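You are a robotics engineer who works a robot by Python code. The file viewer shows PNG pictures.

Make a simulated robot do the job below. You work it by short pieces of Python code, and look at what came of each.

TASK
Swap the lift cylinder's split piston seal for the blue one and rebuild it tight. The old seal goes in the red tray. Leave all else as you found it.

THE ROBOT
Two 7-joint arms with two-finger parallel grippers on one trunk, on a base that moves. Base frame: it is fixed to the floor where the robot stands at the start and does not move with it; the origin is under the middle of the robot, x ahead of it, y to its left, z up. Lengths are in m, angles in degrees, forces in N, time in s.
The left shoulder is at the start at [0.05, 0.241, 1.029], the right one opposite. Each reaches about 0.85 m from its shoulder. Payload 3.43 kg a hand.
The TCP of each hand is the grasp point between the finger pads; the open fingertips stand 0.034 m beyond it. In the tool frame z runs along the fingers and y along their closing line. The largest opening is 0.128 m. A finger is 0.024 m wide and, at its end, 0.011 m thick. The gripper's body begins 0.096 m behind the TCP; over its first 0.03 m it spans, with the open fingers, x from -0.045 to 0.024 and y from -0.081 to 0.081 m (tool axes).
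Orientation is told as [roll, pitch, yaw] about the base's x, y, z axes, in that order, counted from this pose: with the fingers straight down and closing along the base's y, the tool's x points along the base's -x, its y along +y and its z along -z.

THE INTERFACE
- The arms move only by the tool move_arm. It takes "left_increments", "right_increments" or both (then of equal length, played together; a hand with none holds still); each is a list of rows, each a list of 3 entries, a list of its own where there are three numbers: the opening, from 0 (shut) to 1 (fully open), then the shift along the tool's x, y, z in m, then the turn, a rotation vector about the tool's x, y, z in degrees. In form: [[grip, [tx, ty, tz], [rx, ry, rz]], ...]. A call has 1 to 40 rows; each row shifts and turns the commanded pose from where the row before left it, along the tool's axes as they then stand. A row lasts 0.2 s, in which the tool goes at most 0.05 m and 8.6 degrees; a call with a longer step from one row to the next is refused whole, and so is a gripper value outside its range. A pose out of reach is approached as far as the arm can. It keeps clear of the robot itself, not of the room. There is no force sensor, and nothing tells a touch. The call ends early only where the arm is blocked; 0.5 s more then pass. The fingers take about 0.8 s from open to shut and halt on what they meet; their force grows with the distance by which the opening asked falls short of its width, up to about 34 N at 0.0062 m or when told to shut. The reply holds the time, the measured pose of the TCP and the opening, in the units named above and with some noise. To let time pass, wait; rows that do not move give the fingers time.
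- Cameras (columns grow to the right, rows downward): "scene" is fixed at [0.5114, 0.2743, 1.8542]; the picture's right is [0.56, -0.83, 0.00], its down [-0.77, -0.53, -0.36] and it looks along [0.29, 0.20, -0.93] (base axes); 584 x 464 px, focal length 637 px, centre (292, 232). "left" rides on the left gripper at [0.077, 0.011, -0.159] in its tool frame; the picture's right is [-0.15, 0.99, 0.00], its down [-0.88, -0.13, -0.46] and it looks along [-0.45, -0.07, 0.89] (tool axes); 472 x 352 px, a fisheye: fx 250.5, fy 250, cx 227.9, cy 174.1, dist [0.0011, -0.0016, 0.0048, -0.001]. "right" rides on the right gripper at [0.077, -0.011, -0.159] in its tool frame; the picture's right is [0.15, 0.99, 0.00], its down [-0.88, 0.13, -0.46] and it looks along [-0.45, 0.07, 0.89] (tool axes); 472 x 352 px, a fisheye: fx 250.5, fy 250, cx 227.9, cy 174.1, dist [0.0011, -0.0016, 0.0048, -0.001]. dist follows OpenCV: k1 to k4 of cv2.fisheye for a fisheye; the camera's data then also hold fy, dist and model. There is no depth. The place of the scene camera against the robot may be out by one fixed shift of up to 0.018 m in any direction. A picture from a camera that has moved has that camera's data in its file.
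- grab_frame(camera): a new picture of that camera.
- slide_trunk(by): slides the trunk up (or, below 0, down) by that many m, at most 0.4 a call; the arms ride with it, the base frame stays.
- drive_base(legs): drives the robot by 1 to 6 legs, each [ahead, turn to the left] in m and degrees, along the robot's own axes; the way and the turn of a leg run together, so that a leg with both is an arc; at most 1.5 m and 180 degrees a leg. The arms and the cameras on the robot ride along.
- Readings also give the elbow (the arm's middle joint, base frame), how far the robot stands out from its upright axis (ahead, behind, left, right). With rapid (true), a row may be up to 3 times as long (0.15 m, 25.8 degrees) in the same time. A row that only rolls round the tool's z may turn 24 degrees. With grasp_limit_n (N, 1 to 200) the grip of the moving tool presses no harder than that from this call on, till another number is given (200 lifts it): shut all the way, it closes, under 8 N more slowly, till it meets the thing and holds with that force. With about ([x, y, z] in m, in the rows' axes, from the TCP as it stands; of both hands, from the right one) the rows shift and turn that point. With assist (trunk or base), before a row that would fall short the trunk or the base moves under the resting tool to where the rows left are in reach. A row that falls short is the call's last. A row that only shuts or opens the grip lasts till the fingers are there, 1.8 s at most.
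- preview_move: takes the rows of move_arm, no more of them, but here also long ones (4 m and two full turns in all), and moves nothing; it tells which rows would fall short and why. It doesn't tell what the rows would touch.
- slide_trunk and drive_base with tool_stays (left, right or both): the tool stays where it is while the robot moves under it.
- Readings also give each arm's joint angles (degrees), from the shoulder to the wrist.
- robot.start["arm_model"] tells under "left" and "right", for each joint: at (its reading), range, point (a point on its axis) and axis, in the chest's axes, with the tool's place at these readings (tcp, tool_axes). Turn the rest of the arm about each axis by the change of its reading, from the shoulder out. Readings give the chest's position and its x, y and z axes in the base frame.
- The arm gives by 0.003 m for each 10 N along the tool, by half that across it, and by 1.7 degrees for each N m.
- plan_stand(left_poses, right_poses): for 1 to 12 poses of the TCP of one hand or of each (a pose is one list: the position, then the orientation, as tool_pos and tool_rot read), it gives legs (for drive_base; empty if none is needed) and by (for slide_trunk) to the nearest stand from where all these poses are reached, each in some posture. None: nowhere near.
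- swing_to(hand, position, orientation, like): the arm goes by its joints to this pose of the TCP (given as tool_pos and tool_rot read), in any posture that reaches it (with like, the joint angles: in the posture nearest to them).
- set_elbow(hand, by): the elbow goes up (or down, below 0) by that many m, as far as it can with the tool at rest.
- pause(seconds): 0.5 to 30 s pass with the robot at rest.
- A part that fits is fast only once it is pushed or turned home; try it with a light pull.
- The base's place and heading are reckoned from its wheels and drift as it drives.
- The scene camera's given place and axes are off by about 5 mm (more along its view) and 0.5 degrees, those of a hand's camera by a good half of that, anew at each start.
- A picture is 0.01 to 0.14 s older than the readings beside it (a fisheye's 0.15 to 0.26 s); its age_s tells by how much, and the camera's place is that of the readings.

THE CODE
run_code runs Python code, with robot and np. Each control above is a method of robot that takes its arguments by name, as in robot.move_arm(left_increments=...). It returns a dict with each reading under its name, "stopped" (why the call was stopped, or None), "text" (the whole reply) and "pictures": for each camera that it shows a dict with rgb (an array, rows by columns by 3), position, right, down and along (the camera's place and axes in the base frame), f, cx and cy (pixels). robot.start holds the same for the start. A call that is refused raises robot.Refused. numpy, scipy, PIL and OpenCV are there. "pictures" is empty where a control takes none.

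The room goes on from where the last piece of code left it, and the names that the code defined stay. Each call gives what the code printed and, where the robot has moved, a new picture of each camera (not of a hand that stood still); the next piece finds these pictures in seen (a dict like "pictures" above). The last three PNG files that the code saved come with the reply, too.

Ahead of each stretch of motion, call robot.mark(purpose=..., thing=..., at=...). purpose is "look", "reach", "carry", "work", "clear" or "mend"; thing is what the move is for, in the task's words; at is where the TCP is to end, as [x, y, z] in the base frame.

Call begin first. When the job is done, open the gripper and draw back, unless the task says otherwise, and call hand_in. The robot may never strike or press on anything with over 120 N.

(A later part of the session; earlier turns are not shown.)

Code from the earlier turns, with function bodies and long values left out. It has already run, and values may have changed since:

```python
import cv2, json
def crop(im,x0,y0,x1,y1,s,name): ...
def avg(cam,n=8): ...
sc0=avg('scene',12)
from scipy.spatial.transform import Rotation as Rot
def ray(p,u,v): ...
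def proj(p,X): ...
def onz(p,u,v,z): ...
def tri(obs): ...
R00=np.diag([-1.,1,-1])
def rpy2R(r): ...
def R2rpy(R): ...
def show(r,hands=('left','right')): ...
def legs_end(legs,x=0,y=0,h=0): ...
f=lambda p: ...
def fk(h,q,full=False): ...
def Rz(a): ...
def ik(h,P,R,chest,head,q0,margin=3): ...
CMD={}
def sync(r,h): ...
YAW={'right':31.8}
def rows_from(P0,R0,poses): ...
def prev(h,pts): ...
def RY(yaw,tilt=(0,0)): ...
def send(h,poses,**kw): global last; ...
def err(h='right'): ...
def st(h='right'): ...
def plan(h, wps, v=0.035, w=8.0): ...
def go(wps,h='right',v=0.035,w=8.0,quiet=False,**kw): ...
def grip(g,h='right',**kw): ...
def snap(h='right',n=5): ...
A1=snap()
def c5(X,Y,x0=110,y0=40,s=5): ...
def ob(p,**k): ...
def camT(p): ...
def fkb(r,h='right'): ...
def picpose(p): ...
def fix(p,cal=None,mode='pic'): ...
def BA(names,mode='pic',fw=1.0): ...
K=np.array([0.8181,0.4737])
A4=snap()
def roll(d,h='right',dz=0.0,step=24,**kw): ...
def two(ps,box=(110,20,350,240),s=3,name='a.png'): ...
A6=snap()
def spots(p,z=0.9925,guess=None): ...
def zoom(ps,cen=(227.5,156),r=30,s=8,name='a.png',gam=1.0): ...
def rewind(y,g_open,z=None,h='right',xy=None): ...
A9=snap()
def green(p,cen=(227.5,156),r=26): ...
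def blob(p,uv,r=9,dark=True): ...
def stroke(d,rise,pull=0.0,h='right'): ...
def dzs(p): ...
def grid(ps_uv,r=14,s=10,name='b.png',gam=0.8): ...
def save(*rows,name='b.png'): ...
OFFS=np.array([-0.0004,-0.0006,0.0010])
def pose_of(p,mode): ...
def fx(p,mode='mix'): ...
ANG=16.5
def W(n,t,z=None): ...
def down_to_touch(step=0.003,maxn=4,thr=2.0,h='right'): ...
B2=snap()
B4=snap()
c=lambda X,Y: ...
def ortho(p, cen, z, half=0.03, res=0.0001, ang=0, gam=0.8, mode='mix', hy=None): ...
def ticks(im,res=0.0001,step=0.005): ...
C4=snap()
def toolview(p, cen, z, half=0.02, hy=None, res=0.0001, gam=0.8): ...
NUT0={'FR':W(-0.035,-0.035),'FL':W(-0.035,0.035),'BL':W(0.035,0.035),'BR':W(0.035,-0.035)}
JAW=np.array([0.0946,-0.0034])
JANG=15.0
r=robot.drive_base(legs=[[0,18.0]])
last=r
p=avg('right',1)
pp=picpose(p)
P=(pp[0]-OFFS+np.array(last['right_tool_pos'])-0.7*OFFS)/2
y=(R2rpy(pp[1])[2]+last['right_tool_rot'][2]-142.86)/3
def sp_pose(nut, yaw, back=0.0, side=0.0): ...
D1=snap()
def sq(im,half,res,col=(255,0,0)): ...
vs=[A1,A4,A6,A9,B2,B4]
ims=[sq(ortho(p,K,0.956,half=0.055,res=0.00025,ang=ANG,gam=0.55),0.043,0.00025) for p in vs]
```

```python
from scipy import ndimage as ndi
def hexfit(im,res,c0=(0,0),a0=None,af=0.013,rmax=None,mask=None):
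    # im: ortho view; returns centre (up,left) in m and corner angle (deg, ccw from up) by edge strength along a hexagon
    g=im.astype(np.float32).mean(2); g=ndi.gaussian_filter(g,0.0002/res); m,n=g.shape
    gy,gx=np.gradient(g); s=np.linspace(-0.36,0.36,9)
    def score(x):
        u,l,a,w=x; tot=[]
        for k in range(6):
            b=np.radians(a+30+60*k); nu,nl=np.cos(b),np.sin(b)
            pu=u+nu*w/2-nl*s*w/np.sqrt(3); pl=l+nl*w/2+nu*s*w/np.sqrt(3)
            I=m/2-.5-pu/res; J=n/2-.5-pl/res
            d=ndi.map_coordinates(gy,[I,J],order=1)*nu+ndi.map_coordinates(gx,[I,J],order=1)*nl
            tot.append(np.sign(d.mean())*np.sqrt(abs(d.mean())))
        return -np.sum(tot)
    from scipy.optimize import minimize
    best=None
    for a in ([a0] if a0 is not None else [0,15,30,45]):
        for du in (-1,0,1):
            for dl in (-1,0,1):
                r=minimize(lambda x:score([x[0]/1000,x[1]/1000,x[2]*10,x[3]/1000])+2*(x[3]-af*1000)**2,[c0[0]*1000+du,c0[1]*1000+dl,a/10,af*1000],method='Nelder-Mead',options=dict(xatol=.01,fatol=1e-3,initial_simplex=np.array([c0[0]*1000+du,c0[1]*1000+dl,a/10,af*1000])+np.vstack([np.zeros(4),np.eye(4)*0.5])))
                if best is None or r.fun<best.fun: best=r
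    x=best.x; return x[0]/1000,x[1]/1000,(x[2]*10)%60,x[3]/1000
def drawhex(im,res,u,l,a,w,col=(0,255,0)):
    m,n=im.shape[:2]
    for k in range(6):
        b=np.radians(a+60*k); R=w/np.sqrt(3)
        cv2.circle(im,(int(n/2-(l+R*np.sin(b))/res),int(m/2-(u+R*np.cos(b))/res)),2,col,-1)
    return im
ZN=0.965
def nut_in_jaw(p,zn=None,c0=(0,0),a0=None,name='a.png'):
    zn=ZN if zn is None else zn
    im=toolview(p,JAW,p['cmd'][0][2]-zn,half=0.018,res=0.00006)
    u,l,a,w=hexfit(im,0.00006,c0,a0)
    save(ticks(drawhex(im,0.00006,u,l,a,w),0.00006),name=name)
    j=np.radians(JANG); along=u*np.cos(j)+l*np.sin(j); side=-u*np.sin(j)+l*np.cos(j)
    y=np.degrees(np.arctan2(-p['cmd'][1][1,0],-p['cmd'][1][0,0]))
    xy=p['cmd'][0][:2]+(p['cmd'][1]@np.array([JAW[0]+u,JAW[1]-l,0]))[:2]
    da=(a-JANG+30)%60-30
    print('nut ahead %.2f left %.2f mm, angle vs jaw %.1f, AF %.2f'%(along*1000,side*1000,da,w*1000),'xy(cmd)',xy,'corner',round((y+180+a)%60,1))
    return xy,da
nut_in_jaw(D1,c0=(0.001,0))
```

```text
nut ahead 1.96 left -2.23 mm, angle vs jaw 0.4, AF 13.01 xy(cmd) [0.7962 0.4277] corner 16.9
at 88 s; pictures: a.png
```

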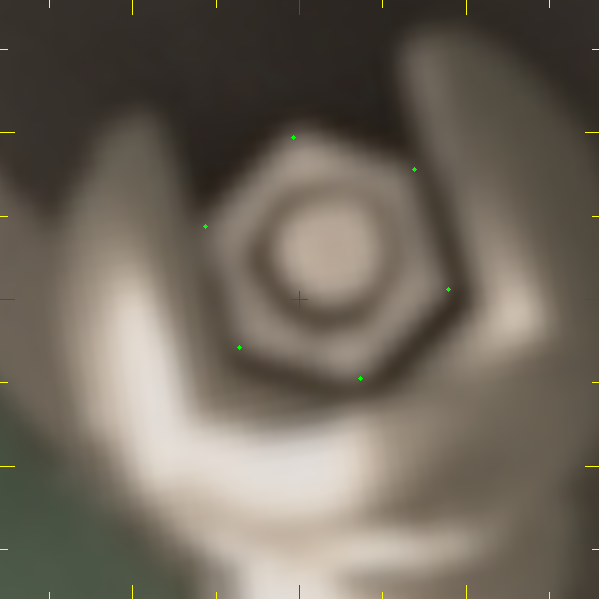

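```python
N={'FR':np.array([0.7962,0.4277])}
HOLD=(None,None,None)
go([([*sp_pose(N['FR'],-118.3,0.0135),1.002],-118.3,0,0.012),([*sp_pose(N['FR'],-118.3,0.0135),0.9925],-118.3,0,0.005),HOLD])
D2=snap(); print(dzs(D2),R2rpy(picpose(D2)[1]))
def nut_in_jaw(p,zn=None,back=0,a0=None,name='a.png'):
    zn=ZN if zn is None else zn
    j=np.radians(JANG); cen=JAW+back*np.array([np.cos(j),-np.sin(j)])
    im=toolview(p,cen,p['cmd'][0][2]-zn,half=0.018,res=0.00006)
    u,l,a,w=hexfit(im,0.00006,(0,0),a0)
    save(ticks(drawhex(im,0.00006,u,l,a,w),0.00006),name=name)
    along=u*np.cos(j)+l*np.sin(j)+back; side=-u*np.sin(j)+l*np.cos(j)
    y=np.degrees(np.arctan2(-p['cmd'][1][1,0],-p['cmd'][1][0,0]))
    xy=p['cmd'][0][:2]+(p['cmd'][1]@np.array([cen[0]+u,cen[1]-l,0]))[:2]
    da=(a-JANG+30)%60-30
    print('nut ahead %.2f left %.2f mm, angle vs jaw %.1f, AF %.2f'%(along*1000,side*1000,da,w*1000),'xy(cmd)',xy,'corner',round((y+180+a)%60,1))
    return xy,da
xy,da=nut_in_jaw(D2,back=0.0135,a0=15)
```

```text
t 89.7 cmd [0.7512 0.3297 0.9925] -118.3 err mm [ 0.2 -2.3  2.3] deg [ 0.58 -0.2   0.2 ] w 0.0125 q [111.3, 74.5, -110.0, 123.7, -85.3, 86.9, 35.5]
(np.float64(2.2999999999999687), np.float64(2.1093188040612887)) [  -0.1391    0.6509 -118.2589]
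nut ahead 11.51 left 1.17 mm, angle vs jaw -0.2, AF 13.05 xy(cmd) [0.7946 0.426 ] corner 16.5
at 90 s; pictures: scene, right, a.png
```

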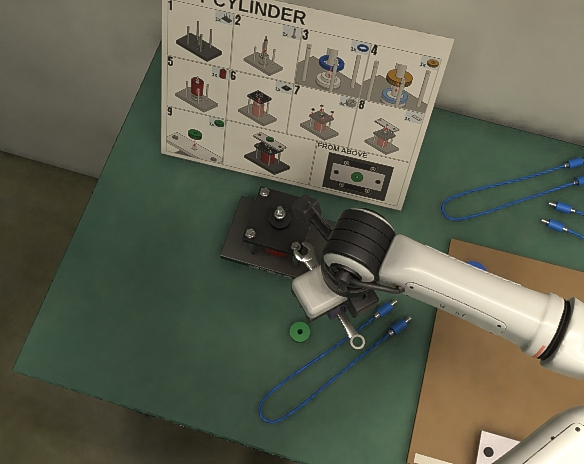

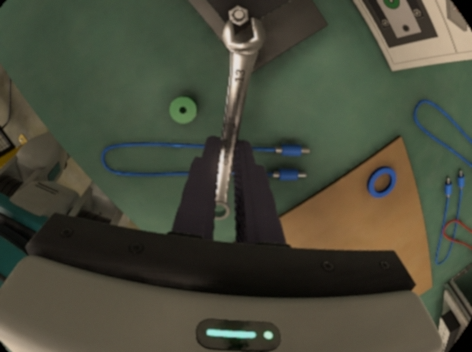

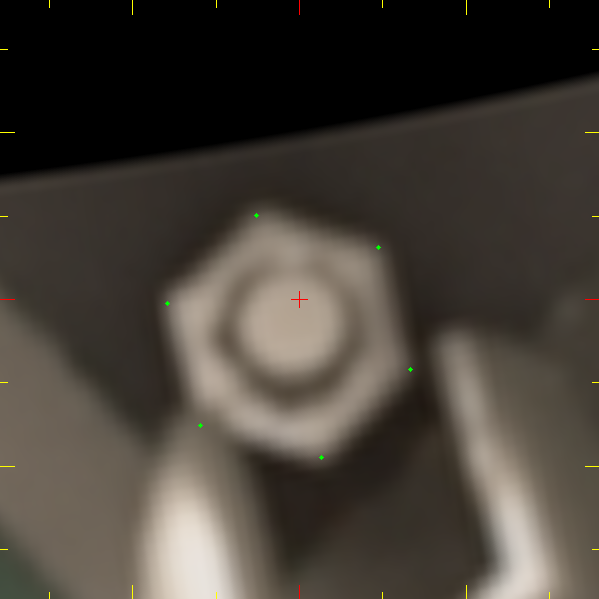

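```python
save(np.hstack([ticks(toolview(p,(0.025,0),0.029,half=0.025,hy=0.095,res=0.0002),0.0002) for p in (C4,D1,D2)]),name='a.png')
sc=avg('scene',6); crop(sc['rgb'],265,220,345,300,10,'b.png')
```

```text
at 90 s; pictures: a.png, b.png
```

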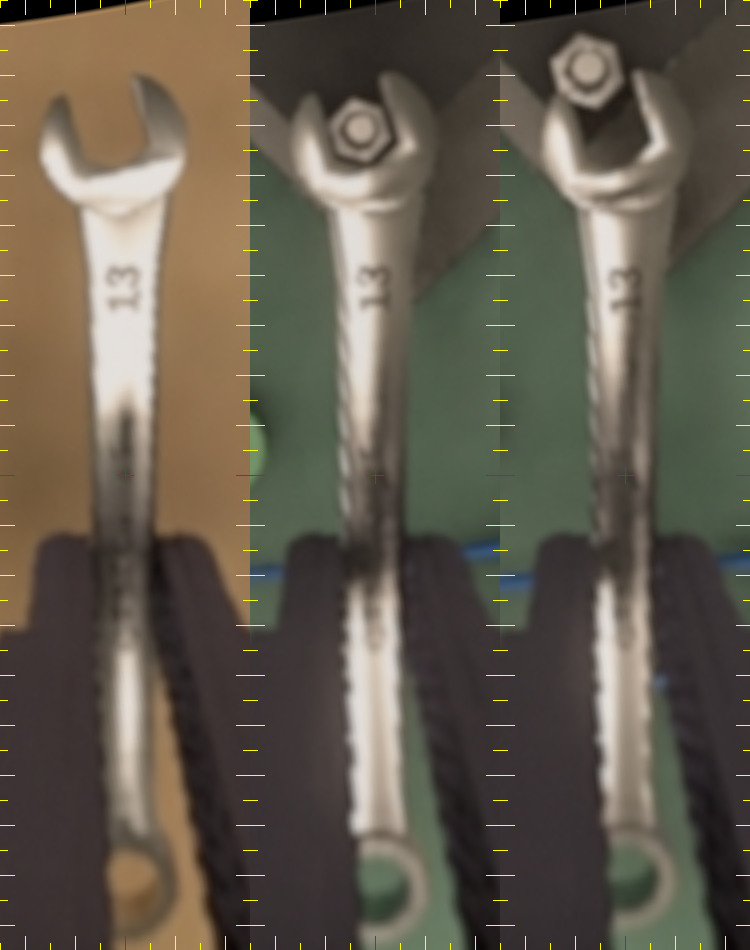

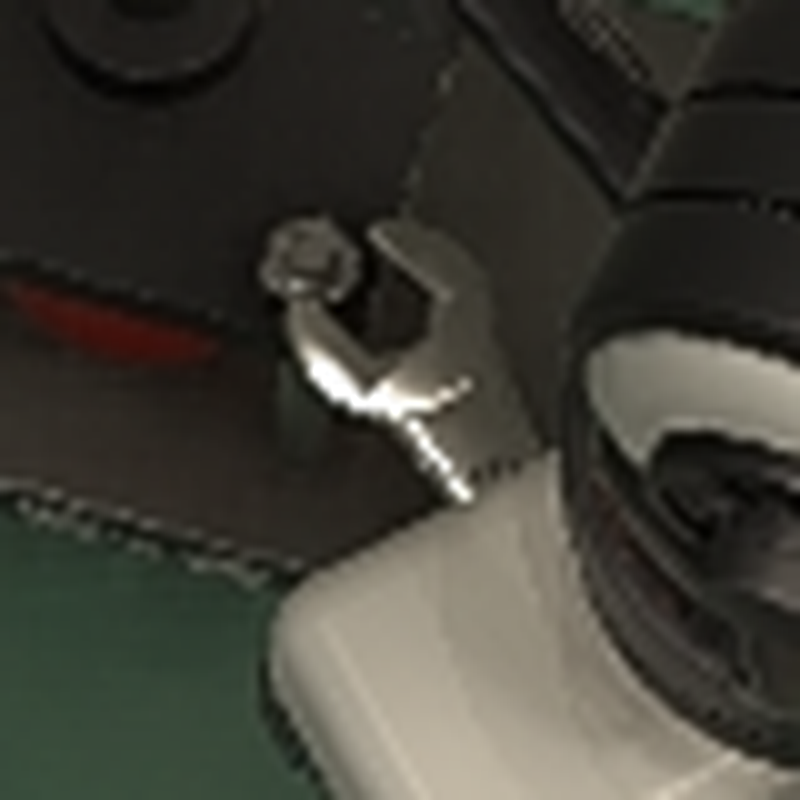

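```python
ZN=0.966
robot.mark(purpose='mend',thing='spanner',at=[*sp_pose(N['FR'],-118.3,0.016,0.001),0.997])
go([([*sp_pose(N['FR'],-118.3,0.016,0.001),0.998],-118.3,0,0.004),HOLD])
D3=snap(); print(dzs(D3),R2rpy(picpose(D3)[1]))
xy,da=nut_in_jaw(D3,back=0.015,a0=15,name='b.png')
def ringfit(p):
    # hole and outline of the ring end in the tool plane z=0.029
    res=0.0001; im=toolview(p,(-0.057,0.0),0.029,half=0.016,res=res,gam=1.0).astype(np.float32); g=ndi.gaussian_filter(im,(3,3,0))
    gy=np.gradient(g,axis=0); gx=np.gradient(g,axis=1); th=np.radians(np.linspace(-10,190,40)); m,n=g.shape[:2]
    best=(0,)
    for u in np.arange(-8,8,0.1):
        for r0 in (0.3,0.8,1.3):
            sc=0
            for rad in (6.4,10.2):
                I=m/2-(u+rad*np.cos(th))*10; J=n/2+(r0+rad*np.sin(th))*10
                I=np.clip(I,0,m-1).astype(int);J=np.clip(J,0,n-1).astype(int)
                d=-gy[I,J]*np.cos(th)[:,None]+gx[I,J]*np.sin(th)[:,None]; sc+=np.sqrt(np.linalg.norm(d,axis=1)).sum()
            if sc>best[0]: best=(sc,u,r0)
    return round(best[1],2)
print([ringfit(p) for p in (C4,D1,D2,D3)])
save(np.hstack([ticks(toolview(p,(0.025,0),0.029,half=0.025,hy=0.095,res=0.0002),0.0002) for p in (D1,D2,D3)]),name='a.png')
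```

```text
t 90.3 cmd [0.7497 0.3275 0.998 ] -118.3 err mm [-1.5 -1.8  1.3] deg [ 0.13 -0.18  0.2 ] w 0.0123 q [111.8, 74.6, -109.5, 124.0, -84.6, 88.0, 35.7]
(np.float64(1.2999999999999678), np.float64(1.8661627953210358)) [  -0.0515    0.2422 -118.2075]
nut ahead 13.55 left 1.03 mm, angle vs jaw 0.2, AF 13.13 xy(cmd) [0.7937 0.4258] corner 16.9
[np.float64(-0.1), np.float64(-1.3), np.float64(0.8), np.float64(1.0)]
at 90 s; pictures: scene, right, b.png, a.png
```

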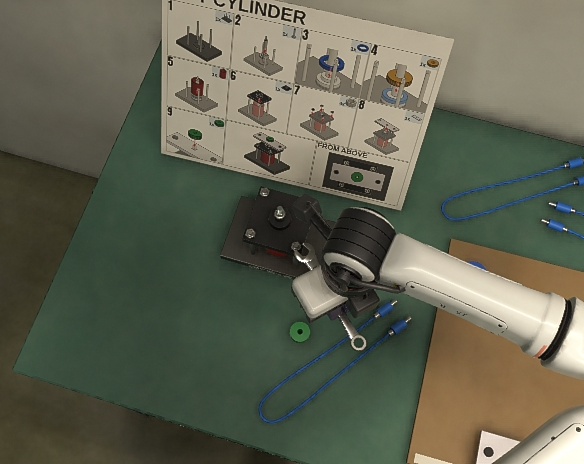

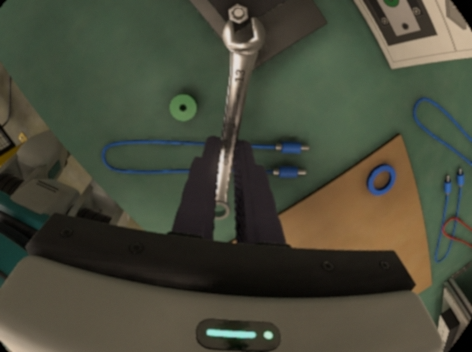

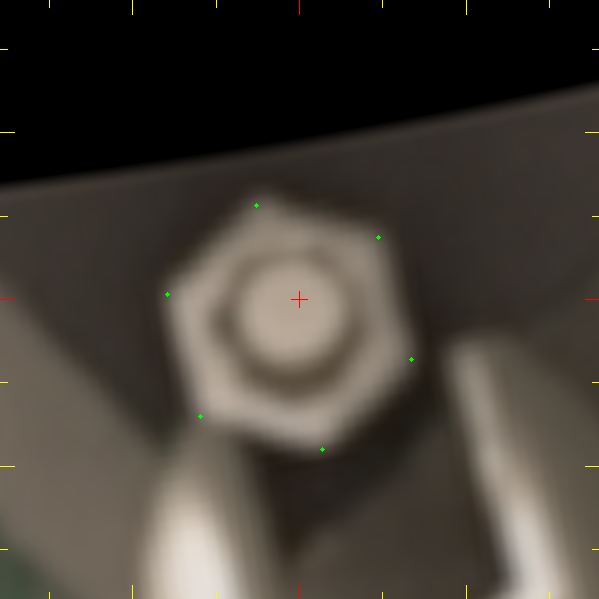

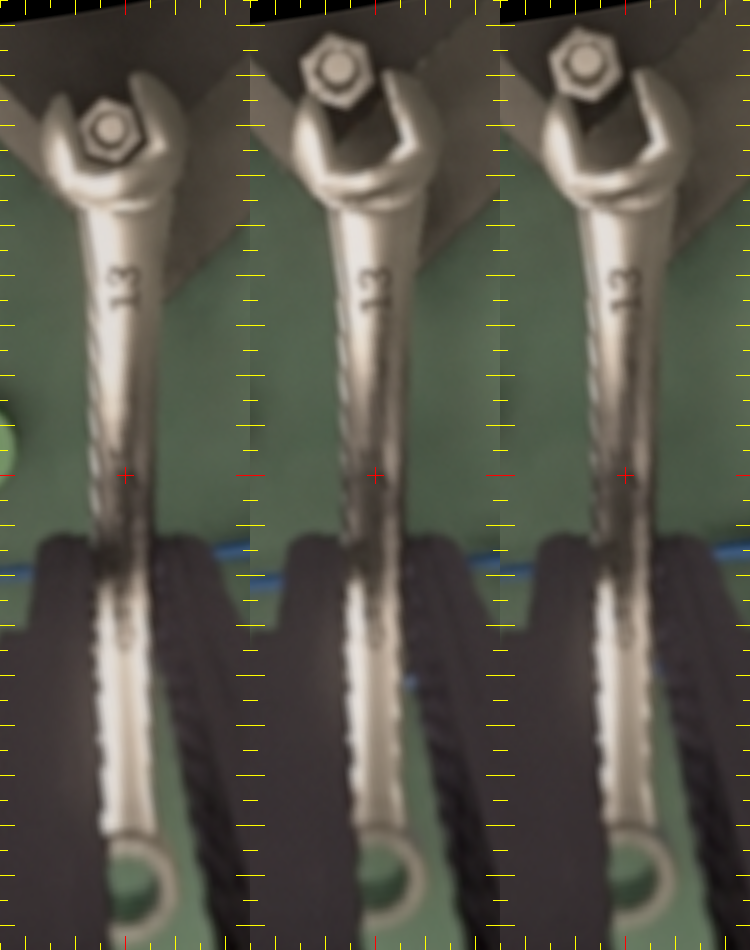

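```python
TILT=np.eye(3)
_RY=RY
def RY(yaw): return Rz(yaw)@R00@TILT
def toolview(p,cen,z,half=0.02,hy=None,res=0.0001,gam=0.8):
    q=dict(p); q['cmd']=[np.zeros(3),Rz(180)@R00]
    return ortho(q,(cen[0],-cen[1]),-z,half=half,res=res,ang=0,gam=gam,mode='cmd',hy=hy)
def setpivot(deg):
    global TILT,JAW3,PIV
    PIV=deg; TILT=Rot.from_euler('y',-deg,degrees=True).as_matrix(); JAW3=np.array([JAW[0],JAW[1],0.034-JAW[0]*np.sin(np.radians(deg))])
setpivot(3.0)
def spP(nut,yaw,back=0.0,side=0.0,zb=0.9608):
    a=np.radians(yaw+180+JANG); d=np.array([np.cos(a),np.sin(a)])
    return np.r_[np.array(nut[:2])-back*d+side*np.array([-d[1],d[0]]),zb]-RY(yaw)@JAW3
def nut_meas(p,guess,a0=0,name='a.png',zn=None):
    P,R=p['cmd']; jc=P+R@JAW3; x=R[:,0]; a=np.degrees(np.arctan2(x[1],x[0]))+JANG
    d=np.array([np.cos(np.radians(a)),np.sin(np.radians(a))]); lf=np.array([-d[1],d[0]])
    im=ortho(p,guess,ZN if zn is None else zn,half=0.018,res=0.00006,ang=a,mode='cmd')
    u,l,ca,w=hexfit(im,0.00006,(0,0),a0); xy=np.array(guess[:2])+u*d+l*lf
    im=ticks(drawhex(im,0.00006,u,l,ca,w),0.00006)
    if name: save(im,name=name)
    da=(ca+30)%60-30
    print('ahead %.2f left %.2f mm, angle vs jaw %.1f, AF %.2f'%((xy-jc[:2])@d*1000,(xy-jc[:2])@lf*1000,da,w*1000),'xy',xy,'corner',round((a+ca)%60,1),'ring',ringfit(p))
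    return xy,da,im
N['FR']=np.array([0.7937,0.4258]); yw=-118.2
robot.mark(purpose='work',thing='spanner on front right nut',at=spP(N['FR'],yw).tolist())
go([(spP(N['FR'],yw,0.016,0,0.968),yw,0),(spP(N['FR'],yw,0.016,0,0.9615),yw,0,0.004),HOLD,HOLD])
D4=snap(); print(dzs(D4),R2rpy(picpose(D4)[1]),R2rpy(D4['cmd'][1]))
xy,da,_=nut_meas(D4,N['FR'])
```

```text
t 91.4 cmd [0.7491 0.3267 0.9955] -118.2 err mm [-0.2 -0.7  0.5] deg [ 0.04 -0.14  0.21] w 0.0123 q [114.5, 72.2, -113.4, 122.0, -82.2, 88.6, 35.4]
(np.float64(0.5398106703219385), np.float64(0.3386816950415872)) [   0.1096   -2.7501 -118.1811] [   0.    -3.  -118.2]
ahead 16.50 left -1.31 mm, angle vs jaw 2.2, AF 12.97 xy [0.7951 0.426 ] corner 19.0 ring 0.9
at 91 s; pictures: scene, right, a.png
```

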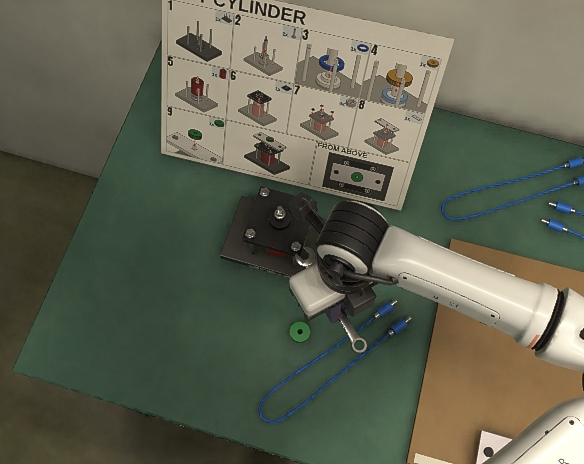

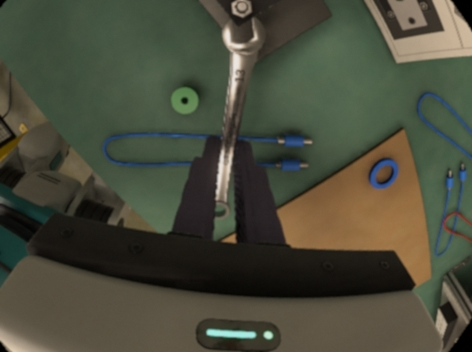

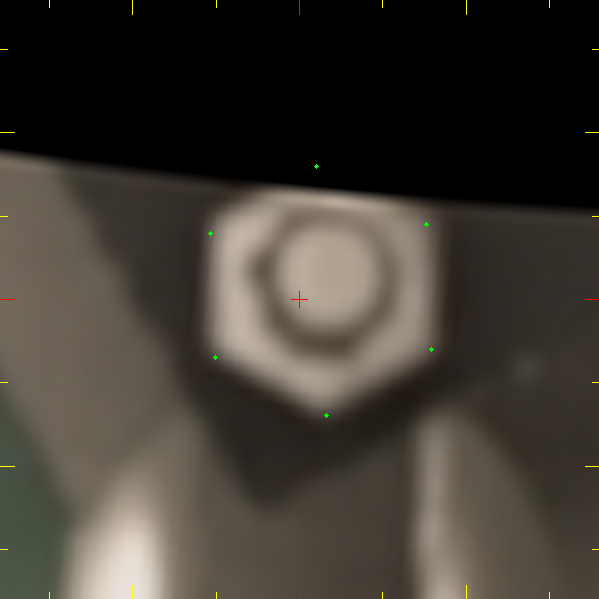

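```python
N['FR']=xy
go([(spP(N['FR'],yw,0.0135,0,0.961),yw,0),(spP(N['FR'],yw,0.007,0,0.961),yw,0,0.0035),HOLD])
D5=snap(); print(dzs(D5))
xy,da,_=nut_meas(D5,N['FR'])
```

```text
t 92.3 cmd [0.7526 0.3356 0.995 ] -118.2 err mm [-1.2 -0.1  0.6] deg [ 0.13 -0.18  0.41] w 0.0123 q [113.8, 70.4, -113.1, 120.1, -81.9, 88.0, 35.0]
(np.float64(0.6398106703220385), np.float64(1.116777474629349))
ahead 9.37 left -0.27 mm, angle vs jaw -1.3, AF 13.02 xy [0.7959 0.4282] corner 15.5 ring 0.9
at 92 s; pictures: scene, right, a.png
```

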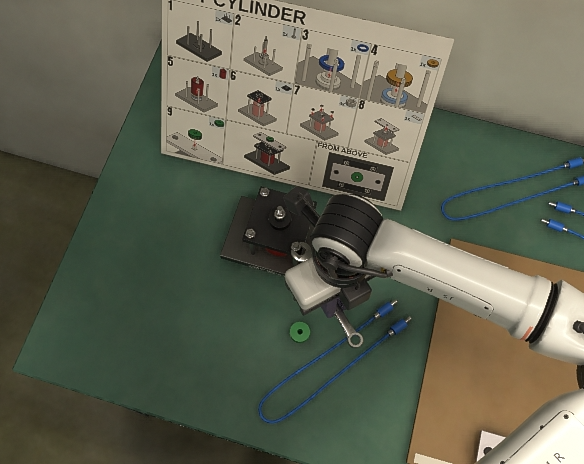

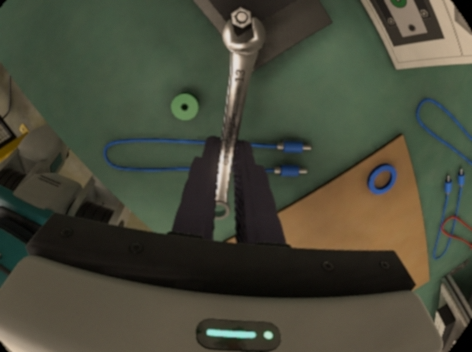

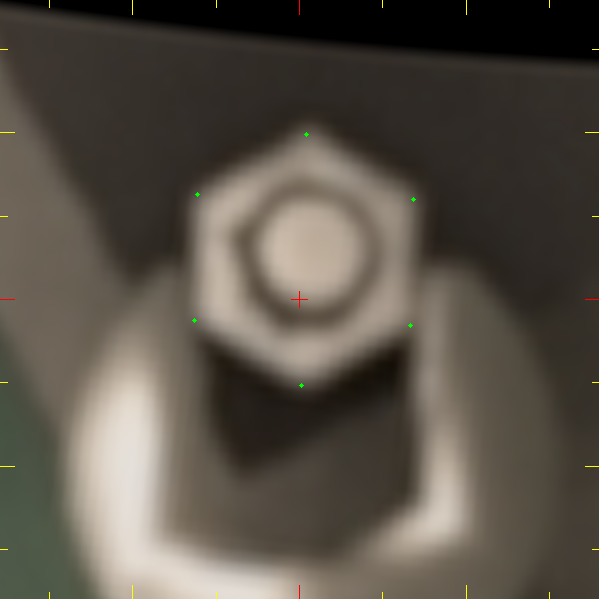

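```python
N['FR']=xy
go([(spP(N['FR'],yw,0.0,0,0.961),yw,0,0.005),HOLD])
D6=snap(); print(dzs(D6))
xy,da,_=nut_meas(D6,N['FR'])
def basepose(sc,ref=None):
    # shift of the base plate's front left and front right corners in the scene picture against the start
    out=[]
    for (u,v) in ((222,258),(322,285),(339,226),(266,270)):
        r=7; t=cv2.resize(sc0['rgb'][v-r:v+r,u-r:u+r].astype(np.float32),None,fx=5,fy=5,interpolation=cv2.INTER_CUBIC)
        R=r+8; im=cv2.resize(sc['rgb'][v-R:v+R,u-R:u+R].astype(np.float32),None,fx=5,fy=5,interpolation=cv2.INTER_CUBIC)
        m=cv2.matchTemplate(im,t,cv2.TM_CCOEFF_NORMED); _,mx,_,loc=cv2.minMaxLoc(m); out.append((round((loc[0]-40)/5,1),round((loc[1]-40)/5,1),round(mx,2)))
    return out
print(basepose(avg('scene',4)))
```

```text
t 93.1 cmd [0.755  0.3447 0.995 ] -118.2 err mm [-1.2 -2.2 -0.4] deg [ 0.  -0.   0.1] w 0.0123 q [113.1, 68.5, -112.9, 118.5, -81.6, 87.5, 35.3]
(np.float64(-0.36018932967796236), np.float64(2.1118112466085304))
ahead -0.46 left -0.33 mm, angle vs jaw -0.0, AF 12.90 xy [0.7961 0.4277] corner 16.8 ring 0.9
[(0.0, 0.0, 0.96), (5.8, -8.0, 0.25), (-6.0, -3.4, 0.39), (0.0, 0.0, 0.87)]
at 93 s; pictures: scene, right, a.png
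```

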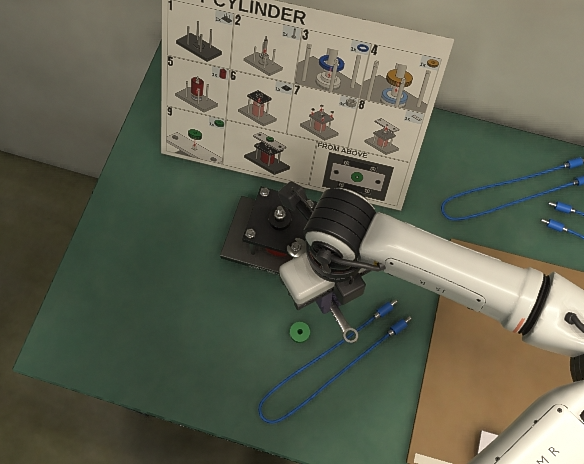

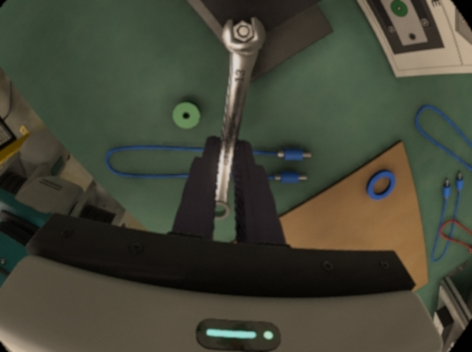

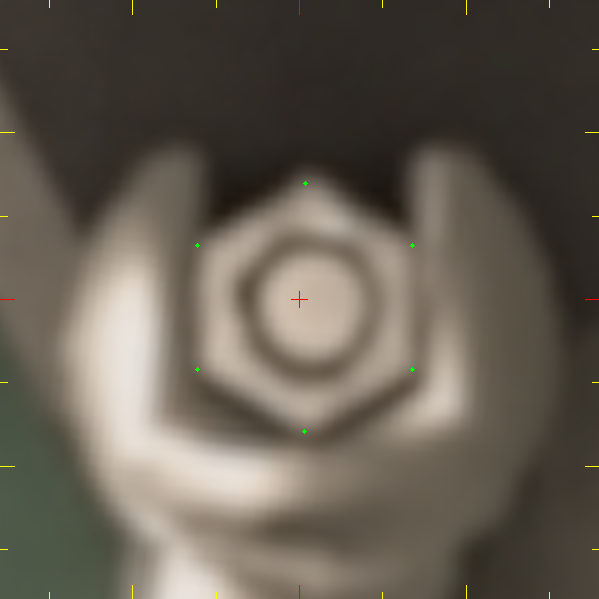

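```python
def arc(nut,d,step=3.0,zb=0.961,hold=1):
    y0=YAW['right']; n=int(np.ceil(abs(d)/step-1e-6))
    go([(spP(nut,y0+d*k/n,0,0,zb),y0+d*k/n,0) for k in range(1,n+1)]+[HOLD]*hold,quiet=True)
    p=snap(n=3); P,R=pose_of(p,'meas'); Pc,Rc=p['cmd']; e=Rc.T@(P-Pc)*1000; ey=Rot.from_matrix(R@Rc.T).as_rotvec(degrees=True)
    print('yaw %.1f  tool err x %.1f y %.1f z %.1f  yaw err %.2f  w %.4f'%(YAW['right'],*e,ey[2],p['w']))
    return p
p=arc(N['FR'],6); nut_meas(p,N['FR']); print(basepose(avg('scene',3)))
```

```text
yaw -112.2  tool err x -0.8 y -1.1 z 1.0  yaw err -0.06  w 0.0123
ahead -0.48 left -0.51 mm, angle vs jaw -2.5, AF 12.92 xy [0.7963 0.4277] corner 20.3 ring 1.5
[(0.0, 0.0, 0.96), (-8.0, 0.6, 0.14), (-2.6, -7.2, 0.34), (0.0, 0.0, 0.92)]
at 94 s; pictures: scene, right, a.png
```

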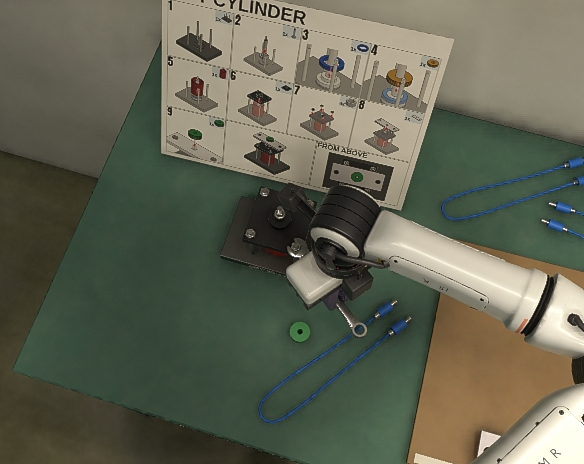

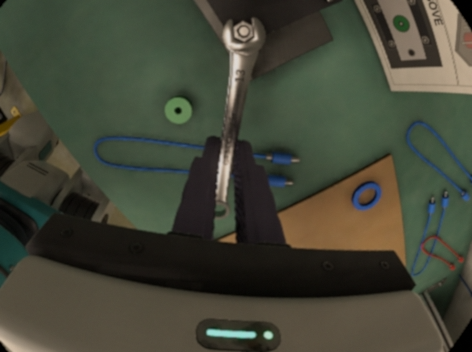

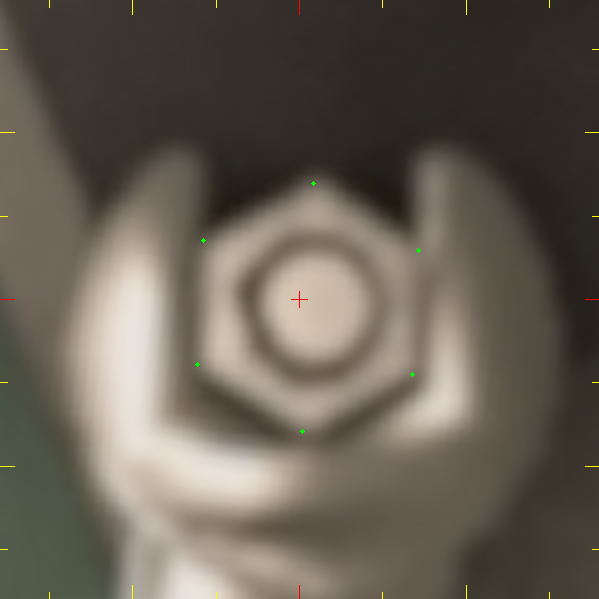

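```python
p=arc(N['FR'],9); nut_meas(p,N['FR']); print(basepose(avg('scene',3)))
```

```text
yaw -103.2  tool err x -1.2 y -1.4 z 0.2  yaw err 0.12  w 0.0123
ahead -0.45 left -0.38 mm, angle vs jaw -2.4, AF 12.87 xy [0.7963 0.4278] corner 29.4 ring 1.7
[(-0.2, 0.0, 0.95), (4.4, -2.6, 0.19), (-0.4, 5.0, 0.65), (0.0, 0.0, 0.93)]
at 95 s; pictures: scene, right, a.png
```

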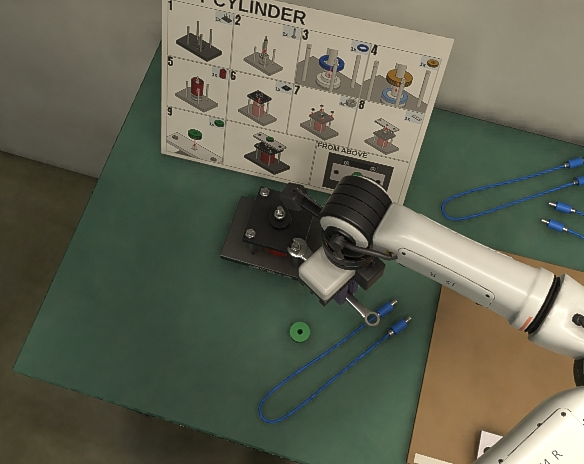

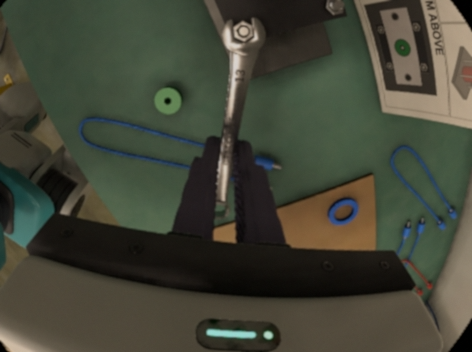

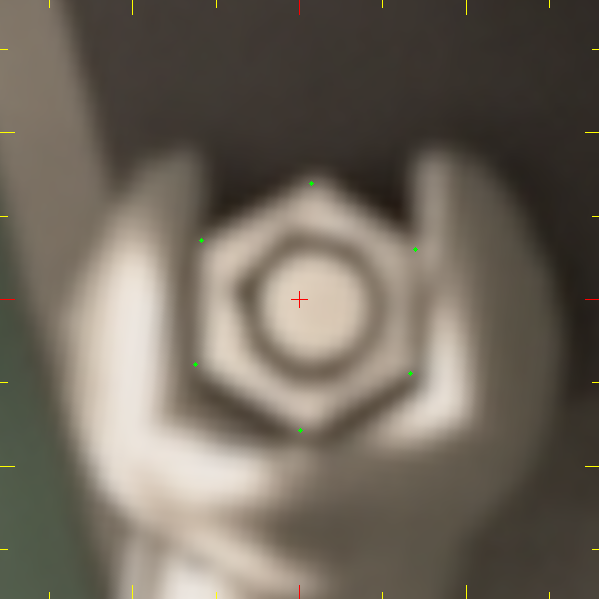

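```python
p=arc(N['FR'],30,step=6); xy,da,_=nut_meas(p,N['FR'],name='b.png'); print(basepose(avg('scene',3)))
NA={'FR':(YAW['right']+180+JANG+da)%60}
dN=N['FR']-NUT0['FR']
for k in ('BR','FL','BL'): N[k]=NUT0[k]+dN
def off_and_hover(k0,k1,yaw1,via=()):
    y0=YAW['right']
    wps=[(spP(N[k0],y0,0.010,0,0.961),y0,0,0.006),(spP(N[k0],y0,0.018,0,0.966),y0,0),(spP(N[k0],y0,0.022,0,0.982),y0,0)]+list(via)
    wps+=[(spP(N[k1],yaw1,0.020,0,0.982),yaw1,0),(spP(N[k1],yaw1,0.017,0,0.974),yaw1,0),(spP(N[k1],yaw1,0.012,0,0.971),yaw1,0),HOLD,HOLD]
    robot.mark(purpose='work',thing='spanner on '+dict(FR='front right',BR='rear right',FL='front left',BL='rear left')[k1]+' nut',at=spP(N[k1],yaw1).tolist())
    go(wps); p=snap(); return p
p=off_and_hover('FR','BR',-118.3)
xy,da,_=nut_meas(p,N['BR'])
```

```text
yaw -73.2  tool err x -0.8 y -1.8 z 0.8  yaw err 0.13  w 0.0123
ahead -0.34 left -0.09 mm, angle vs jaw -1.5, AF 12.81 xy [0.7962 0.428 ] corner 0.3 ring 1.3
[(0.0, 0.0, 0.98), (0.0, 0.0, 0.94), (-3.6, -1.0, 0.7), (0.0, 0.0, 0.95)]
t 99.2 cmd [0.8192 0.353  1.005 ] -118.3 err mm [ 1.  -0.8 -0.5] deg [-0.09 -0.18  0.41] w 0.0123 q [112.4, 66.3, -112.4, 104.4, -80.8, 89.0, 23.2]
ahead 9.87 left 0.04 mm, angle vs jaw -1.0, AF 13.10 xy [0.8625 0.4461] corner 15.7 ring 1.0
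at 99 s; pictures: scene, right, b.png, a.png
```

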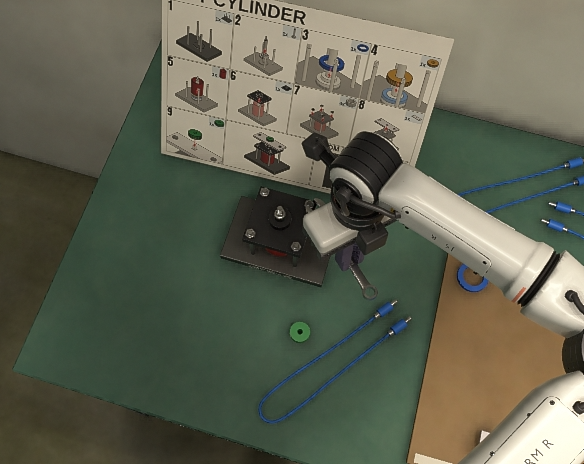

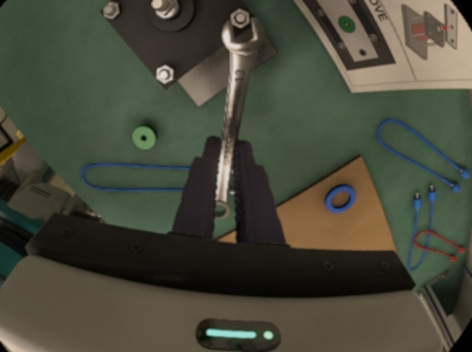

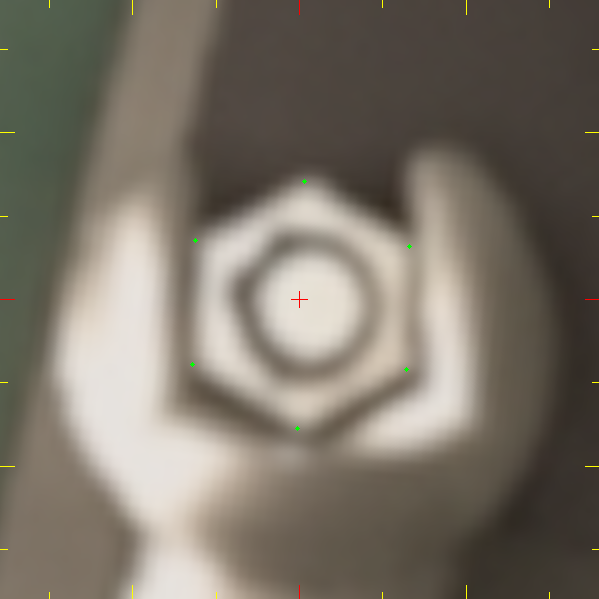

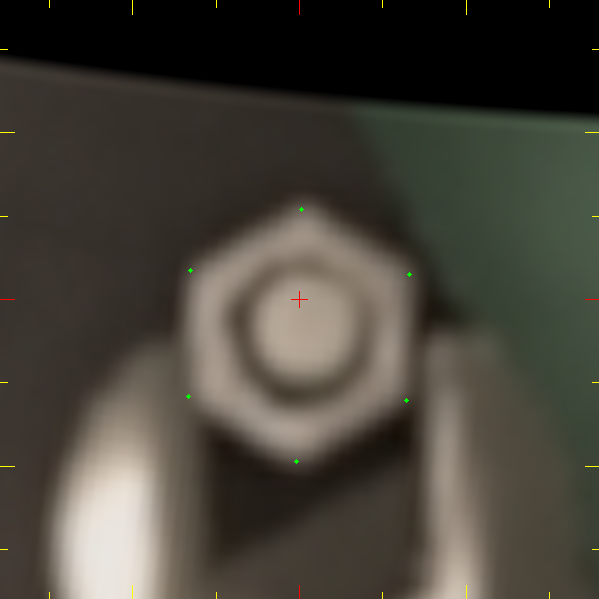

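```python
def ortho(p,cen,z,half=0.03,res=0.0001,ang=0,gam=0.8,mode='mix',hy=None):
    q=fx(p,mode); hy=half if hy is None else hy
    n=int(round(2*half/res)); m=int(round(2*hy/res)); a=np.radians(ang); up=np.array([np.cos(a),np.sin(a)]); rt=np.array([np.sin(a),-np.cos(a)])
    jj,ii=np.meshgrid(np.arange(n),np.arange(m)); XY=np.array(cen[:2])+((jj-n/2+.5)*res)[...,None]*rt+(-(ii-m/2+.5)*res)[...,None]*up
    uv=proj(q,np.c_[XY.reshape(-1,2),np.full(n*m,z)]).reshape(m,n,2).astype(np.float32)-0.5
    im=cv2.remap(p['rgb'].astype(np.float32)/255,uv[...,0],uv[...,1],cv2.INTER_CUBIC,borderMode=cv2.BORDER_REPLICATE)
    return (np.clip(im,0,1)**gam*255).astype(np.uint8).copy()
N['BR']=xy+np.array([0.0002,0.0006]); yw=-118.5
go([(spP(N['BR'],yw,0.0165,0,0.969),yw,0),(spP(N['BR'],yw,0.0165,0,0.962),yw,0),(spP(N['BR'],yw,0.0135,0,0.961),yw,0),(spP(N['BR'],yw,0.007,0,0.961),yw,0,0.0035),HOLD])
p=snap(); print(dzs(p)); xy,da,_=nut_meas(p,N['BR'])
```

```text
t 101.5 cmd [0.8197 0.3565 0.995 ] -118.5 err mm [0.3 0.2 0. ] deg [-0.09  0.05  0.4 ] w 0.0123 q [110.8, 65.6, -112.4, 103.7, -81.3, 87.6, 23.3]
(np.float64(0.03981067032199359), np.float64(0.32931224937549075))
ahead 5.16 left 0.07 mm, angle vs jaw -0.1, AF 12.93 xy [0.8622 0.4449] corner 16.4 ring 2.6
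at 101 s; pictures: scene, right, a.png
```

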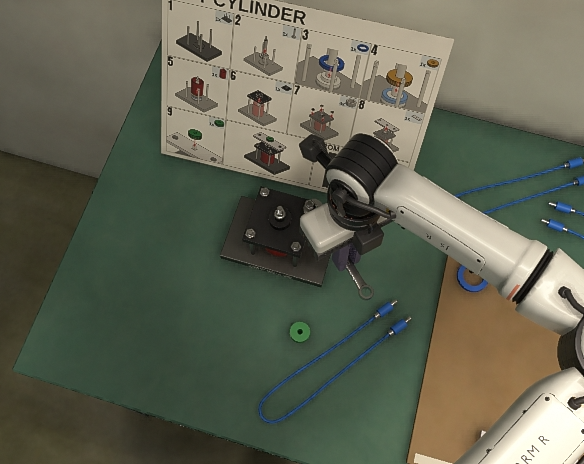

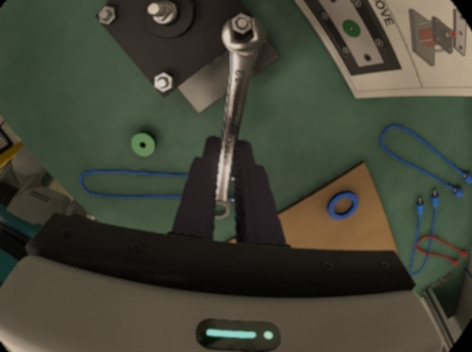

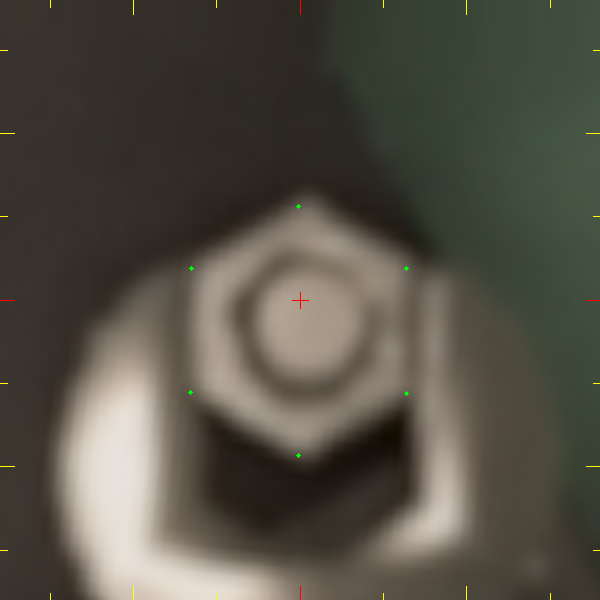

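```python
save(np.hstack([ticks(toolview(q_,(-0.055,0),0.029,half=0.016,hy=0.022,res=0.0001),0.0001) for q_ in (D1,D3,D6,p)]),np.hstack([ticks(toolview(q_,(0.085,0),0.029,half=0.016,hy=0.028,res=0.0001),0.0001) for q_ in (D1,D3,D6,p)]),name='a.png')
```

```text
at 101 s; pictures: a.png
```

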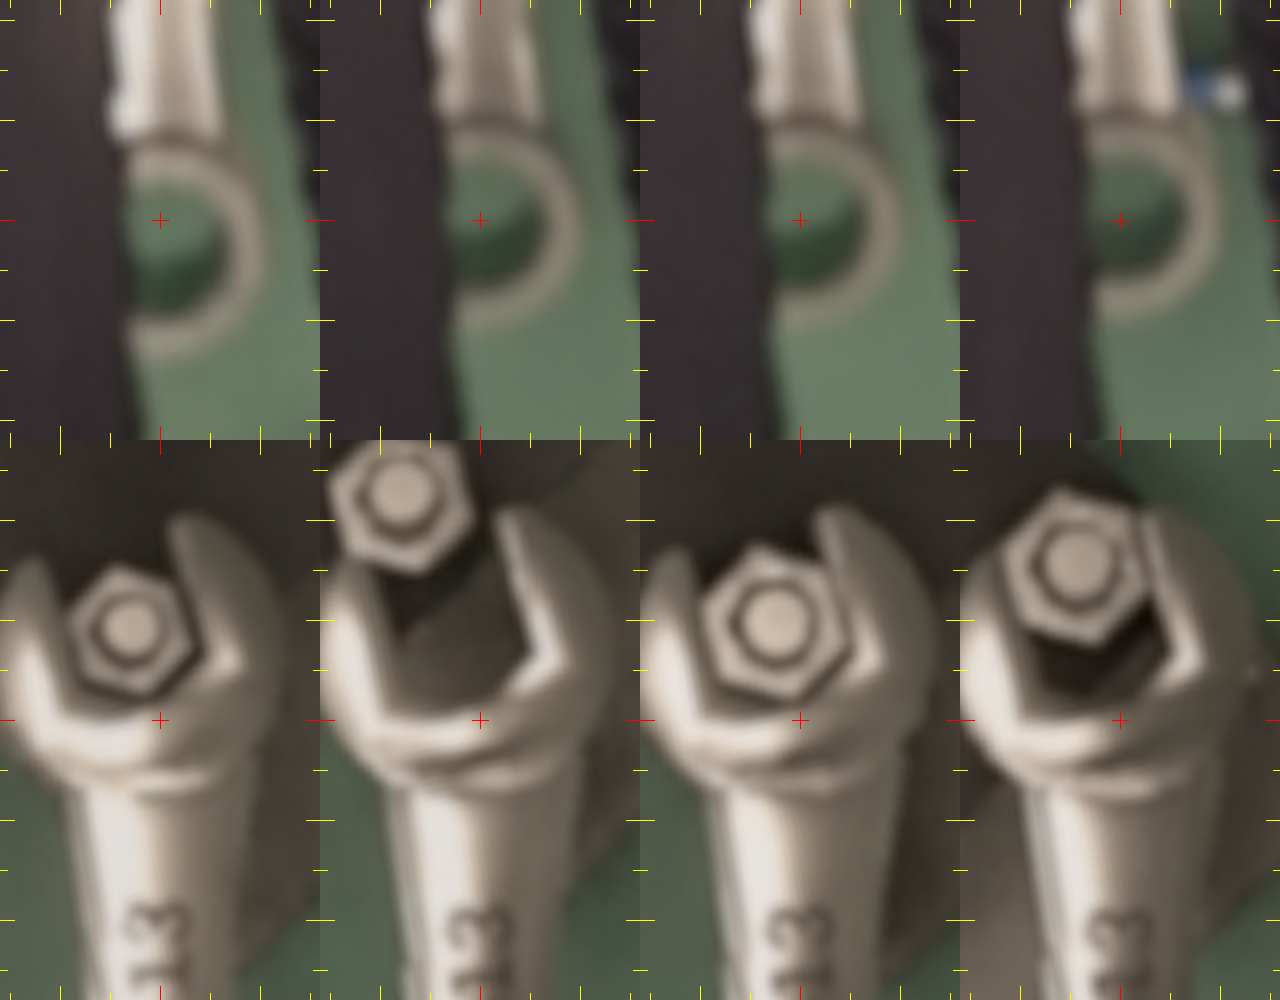

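```python
N['BR']=xy
go([(spP(N['BR'],yw,0.0,0,0.961),yw,0,0.005),HOLD],quiet=True)
p=snap(); xy,da,_=nut_meas(p,N['BR'],name=None)
p=arc(N['BR'],4,step=2); nut_meas(p,N['BR'],name=None)
p=arc(N['BR'],41,step=5); xy,da,_=nut_meas(p,N['BR'],name='b.png'); print(basepose(avg('scene',3)))
NA['BR']=(YAW['right']+180+JANG+da)%60
y0=YAW['right']
go([(spP(N['BR'],y0,0.010,0,0.961),y0,0,0.006),(spP(N['BR'],y0,0.018,0,0.966),y0,0),(spP(N['BR'],y0,0.022,0,0.985),y0,0)],quiet=True)
setpivot(3.8); ZJ=0.9622
robot.mark(purpose='work',thing='spanner on front left nut',at=spP(N['FL'],-178.5).tolist())
yw=-178.5
go([(spP(W(-0.04,-0.05),-118,0.02,0,0.99),-118,0),(spP(W(-0.05,0.0),-155,0.015,0,0.99),-155,0),(spP(N['FL'],yw,0.022,0,0.982),yw,0),(spP(N['FL'],yw,0.0175,0,0.971),yw,0),HOLD,HOLD])
p=snap(); xy,da,_=nut_meas(p,N['FL'])
```

```text
ahead 3.28 left 0.03 mm, angle vs jaw 0.9, AF 12.91 xy [0.8629 0.4481] corner 17.4 ring 2.6
yaw -114.5  tool err x -1.6 y -0.8 z -0.2  yaw err -0.13  w 0.0123
ahead 1.80 left 0.13 mm, angle vs jaw -1.3, AF 12.80 xy [0.8623 0.4467] corner 19.2 ring 2.6
yaw -73.5  tool err x -0.3 y -0.8 z 0.5  yaw err 0.01  w 0.0123
ahead 0.78 left -0.22 mm, angle vs jaw -3.5, AF 12.81 xy [0.862  0.4457] corner 58.0 ring 2.2
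[(0.0, 0.0, 0.99), (0.0, 0.0, 0.99), (-0.2, -0.4, 0.88), (0.0, 0.0, 0.97)]
t 110.6 cmd [0.6668 0.4846 1.0049] -178.5 err mm [1.6 0.1 0.9] deg [ 0.2  -0.19  0.09] w 0.0123 q [111.3, 39.8, -110.9, 107.2, -72.9, 77.5, 110.0]
ahead 18.13 left 0.34 mm, angle vs jaw 10.8, AF 12.95 xy [0.7765 0.4959] corner 27.3 ring 2.1
at 111 s; pictures: scene, right, b.png, a.png
```

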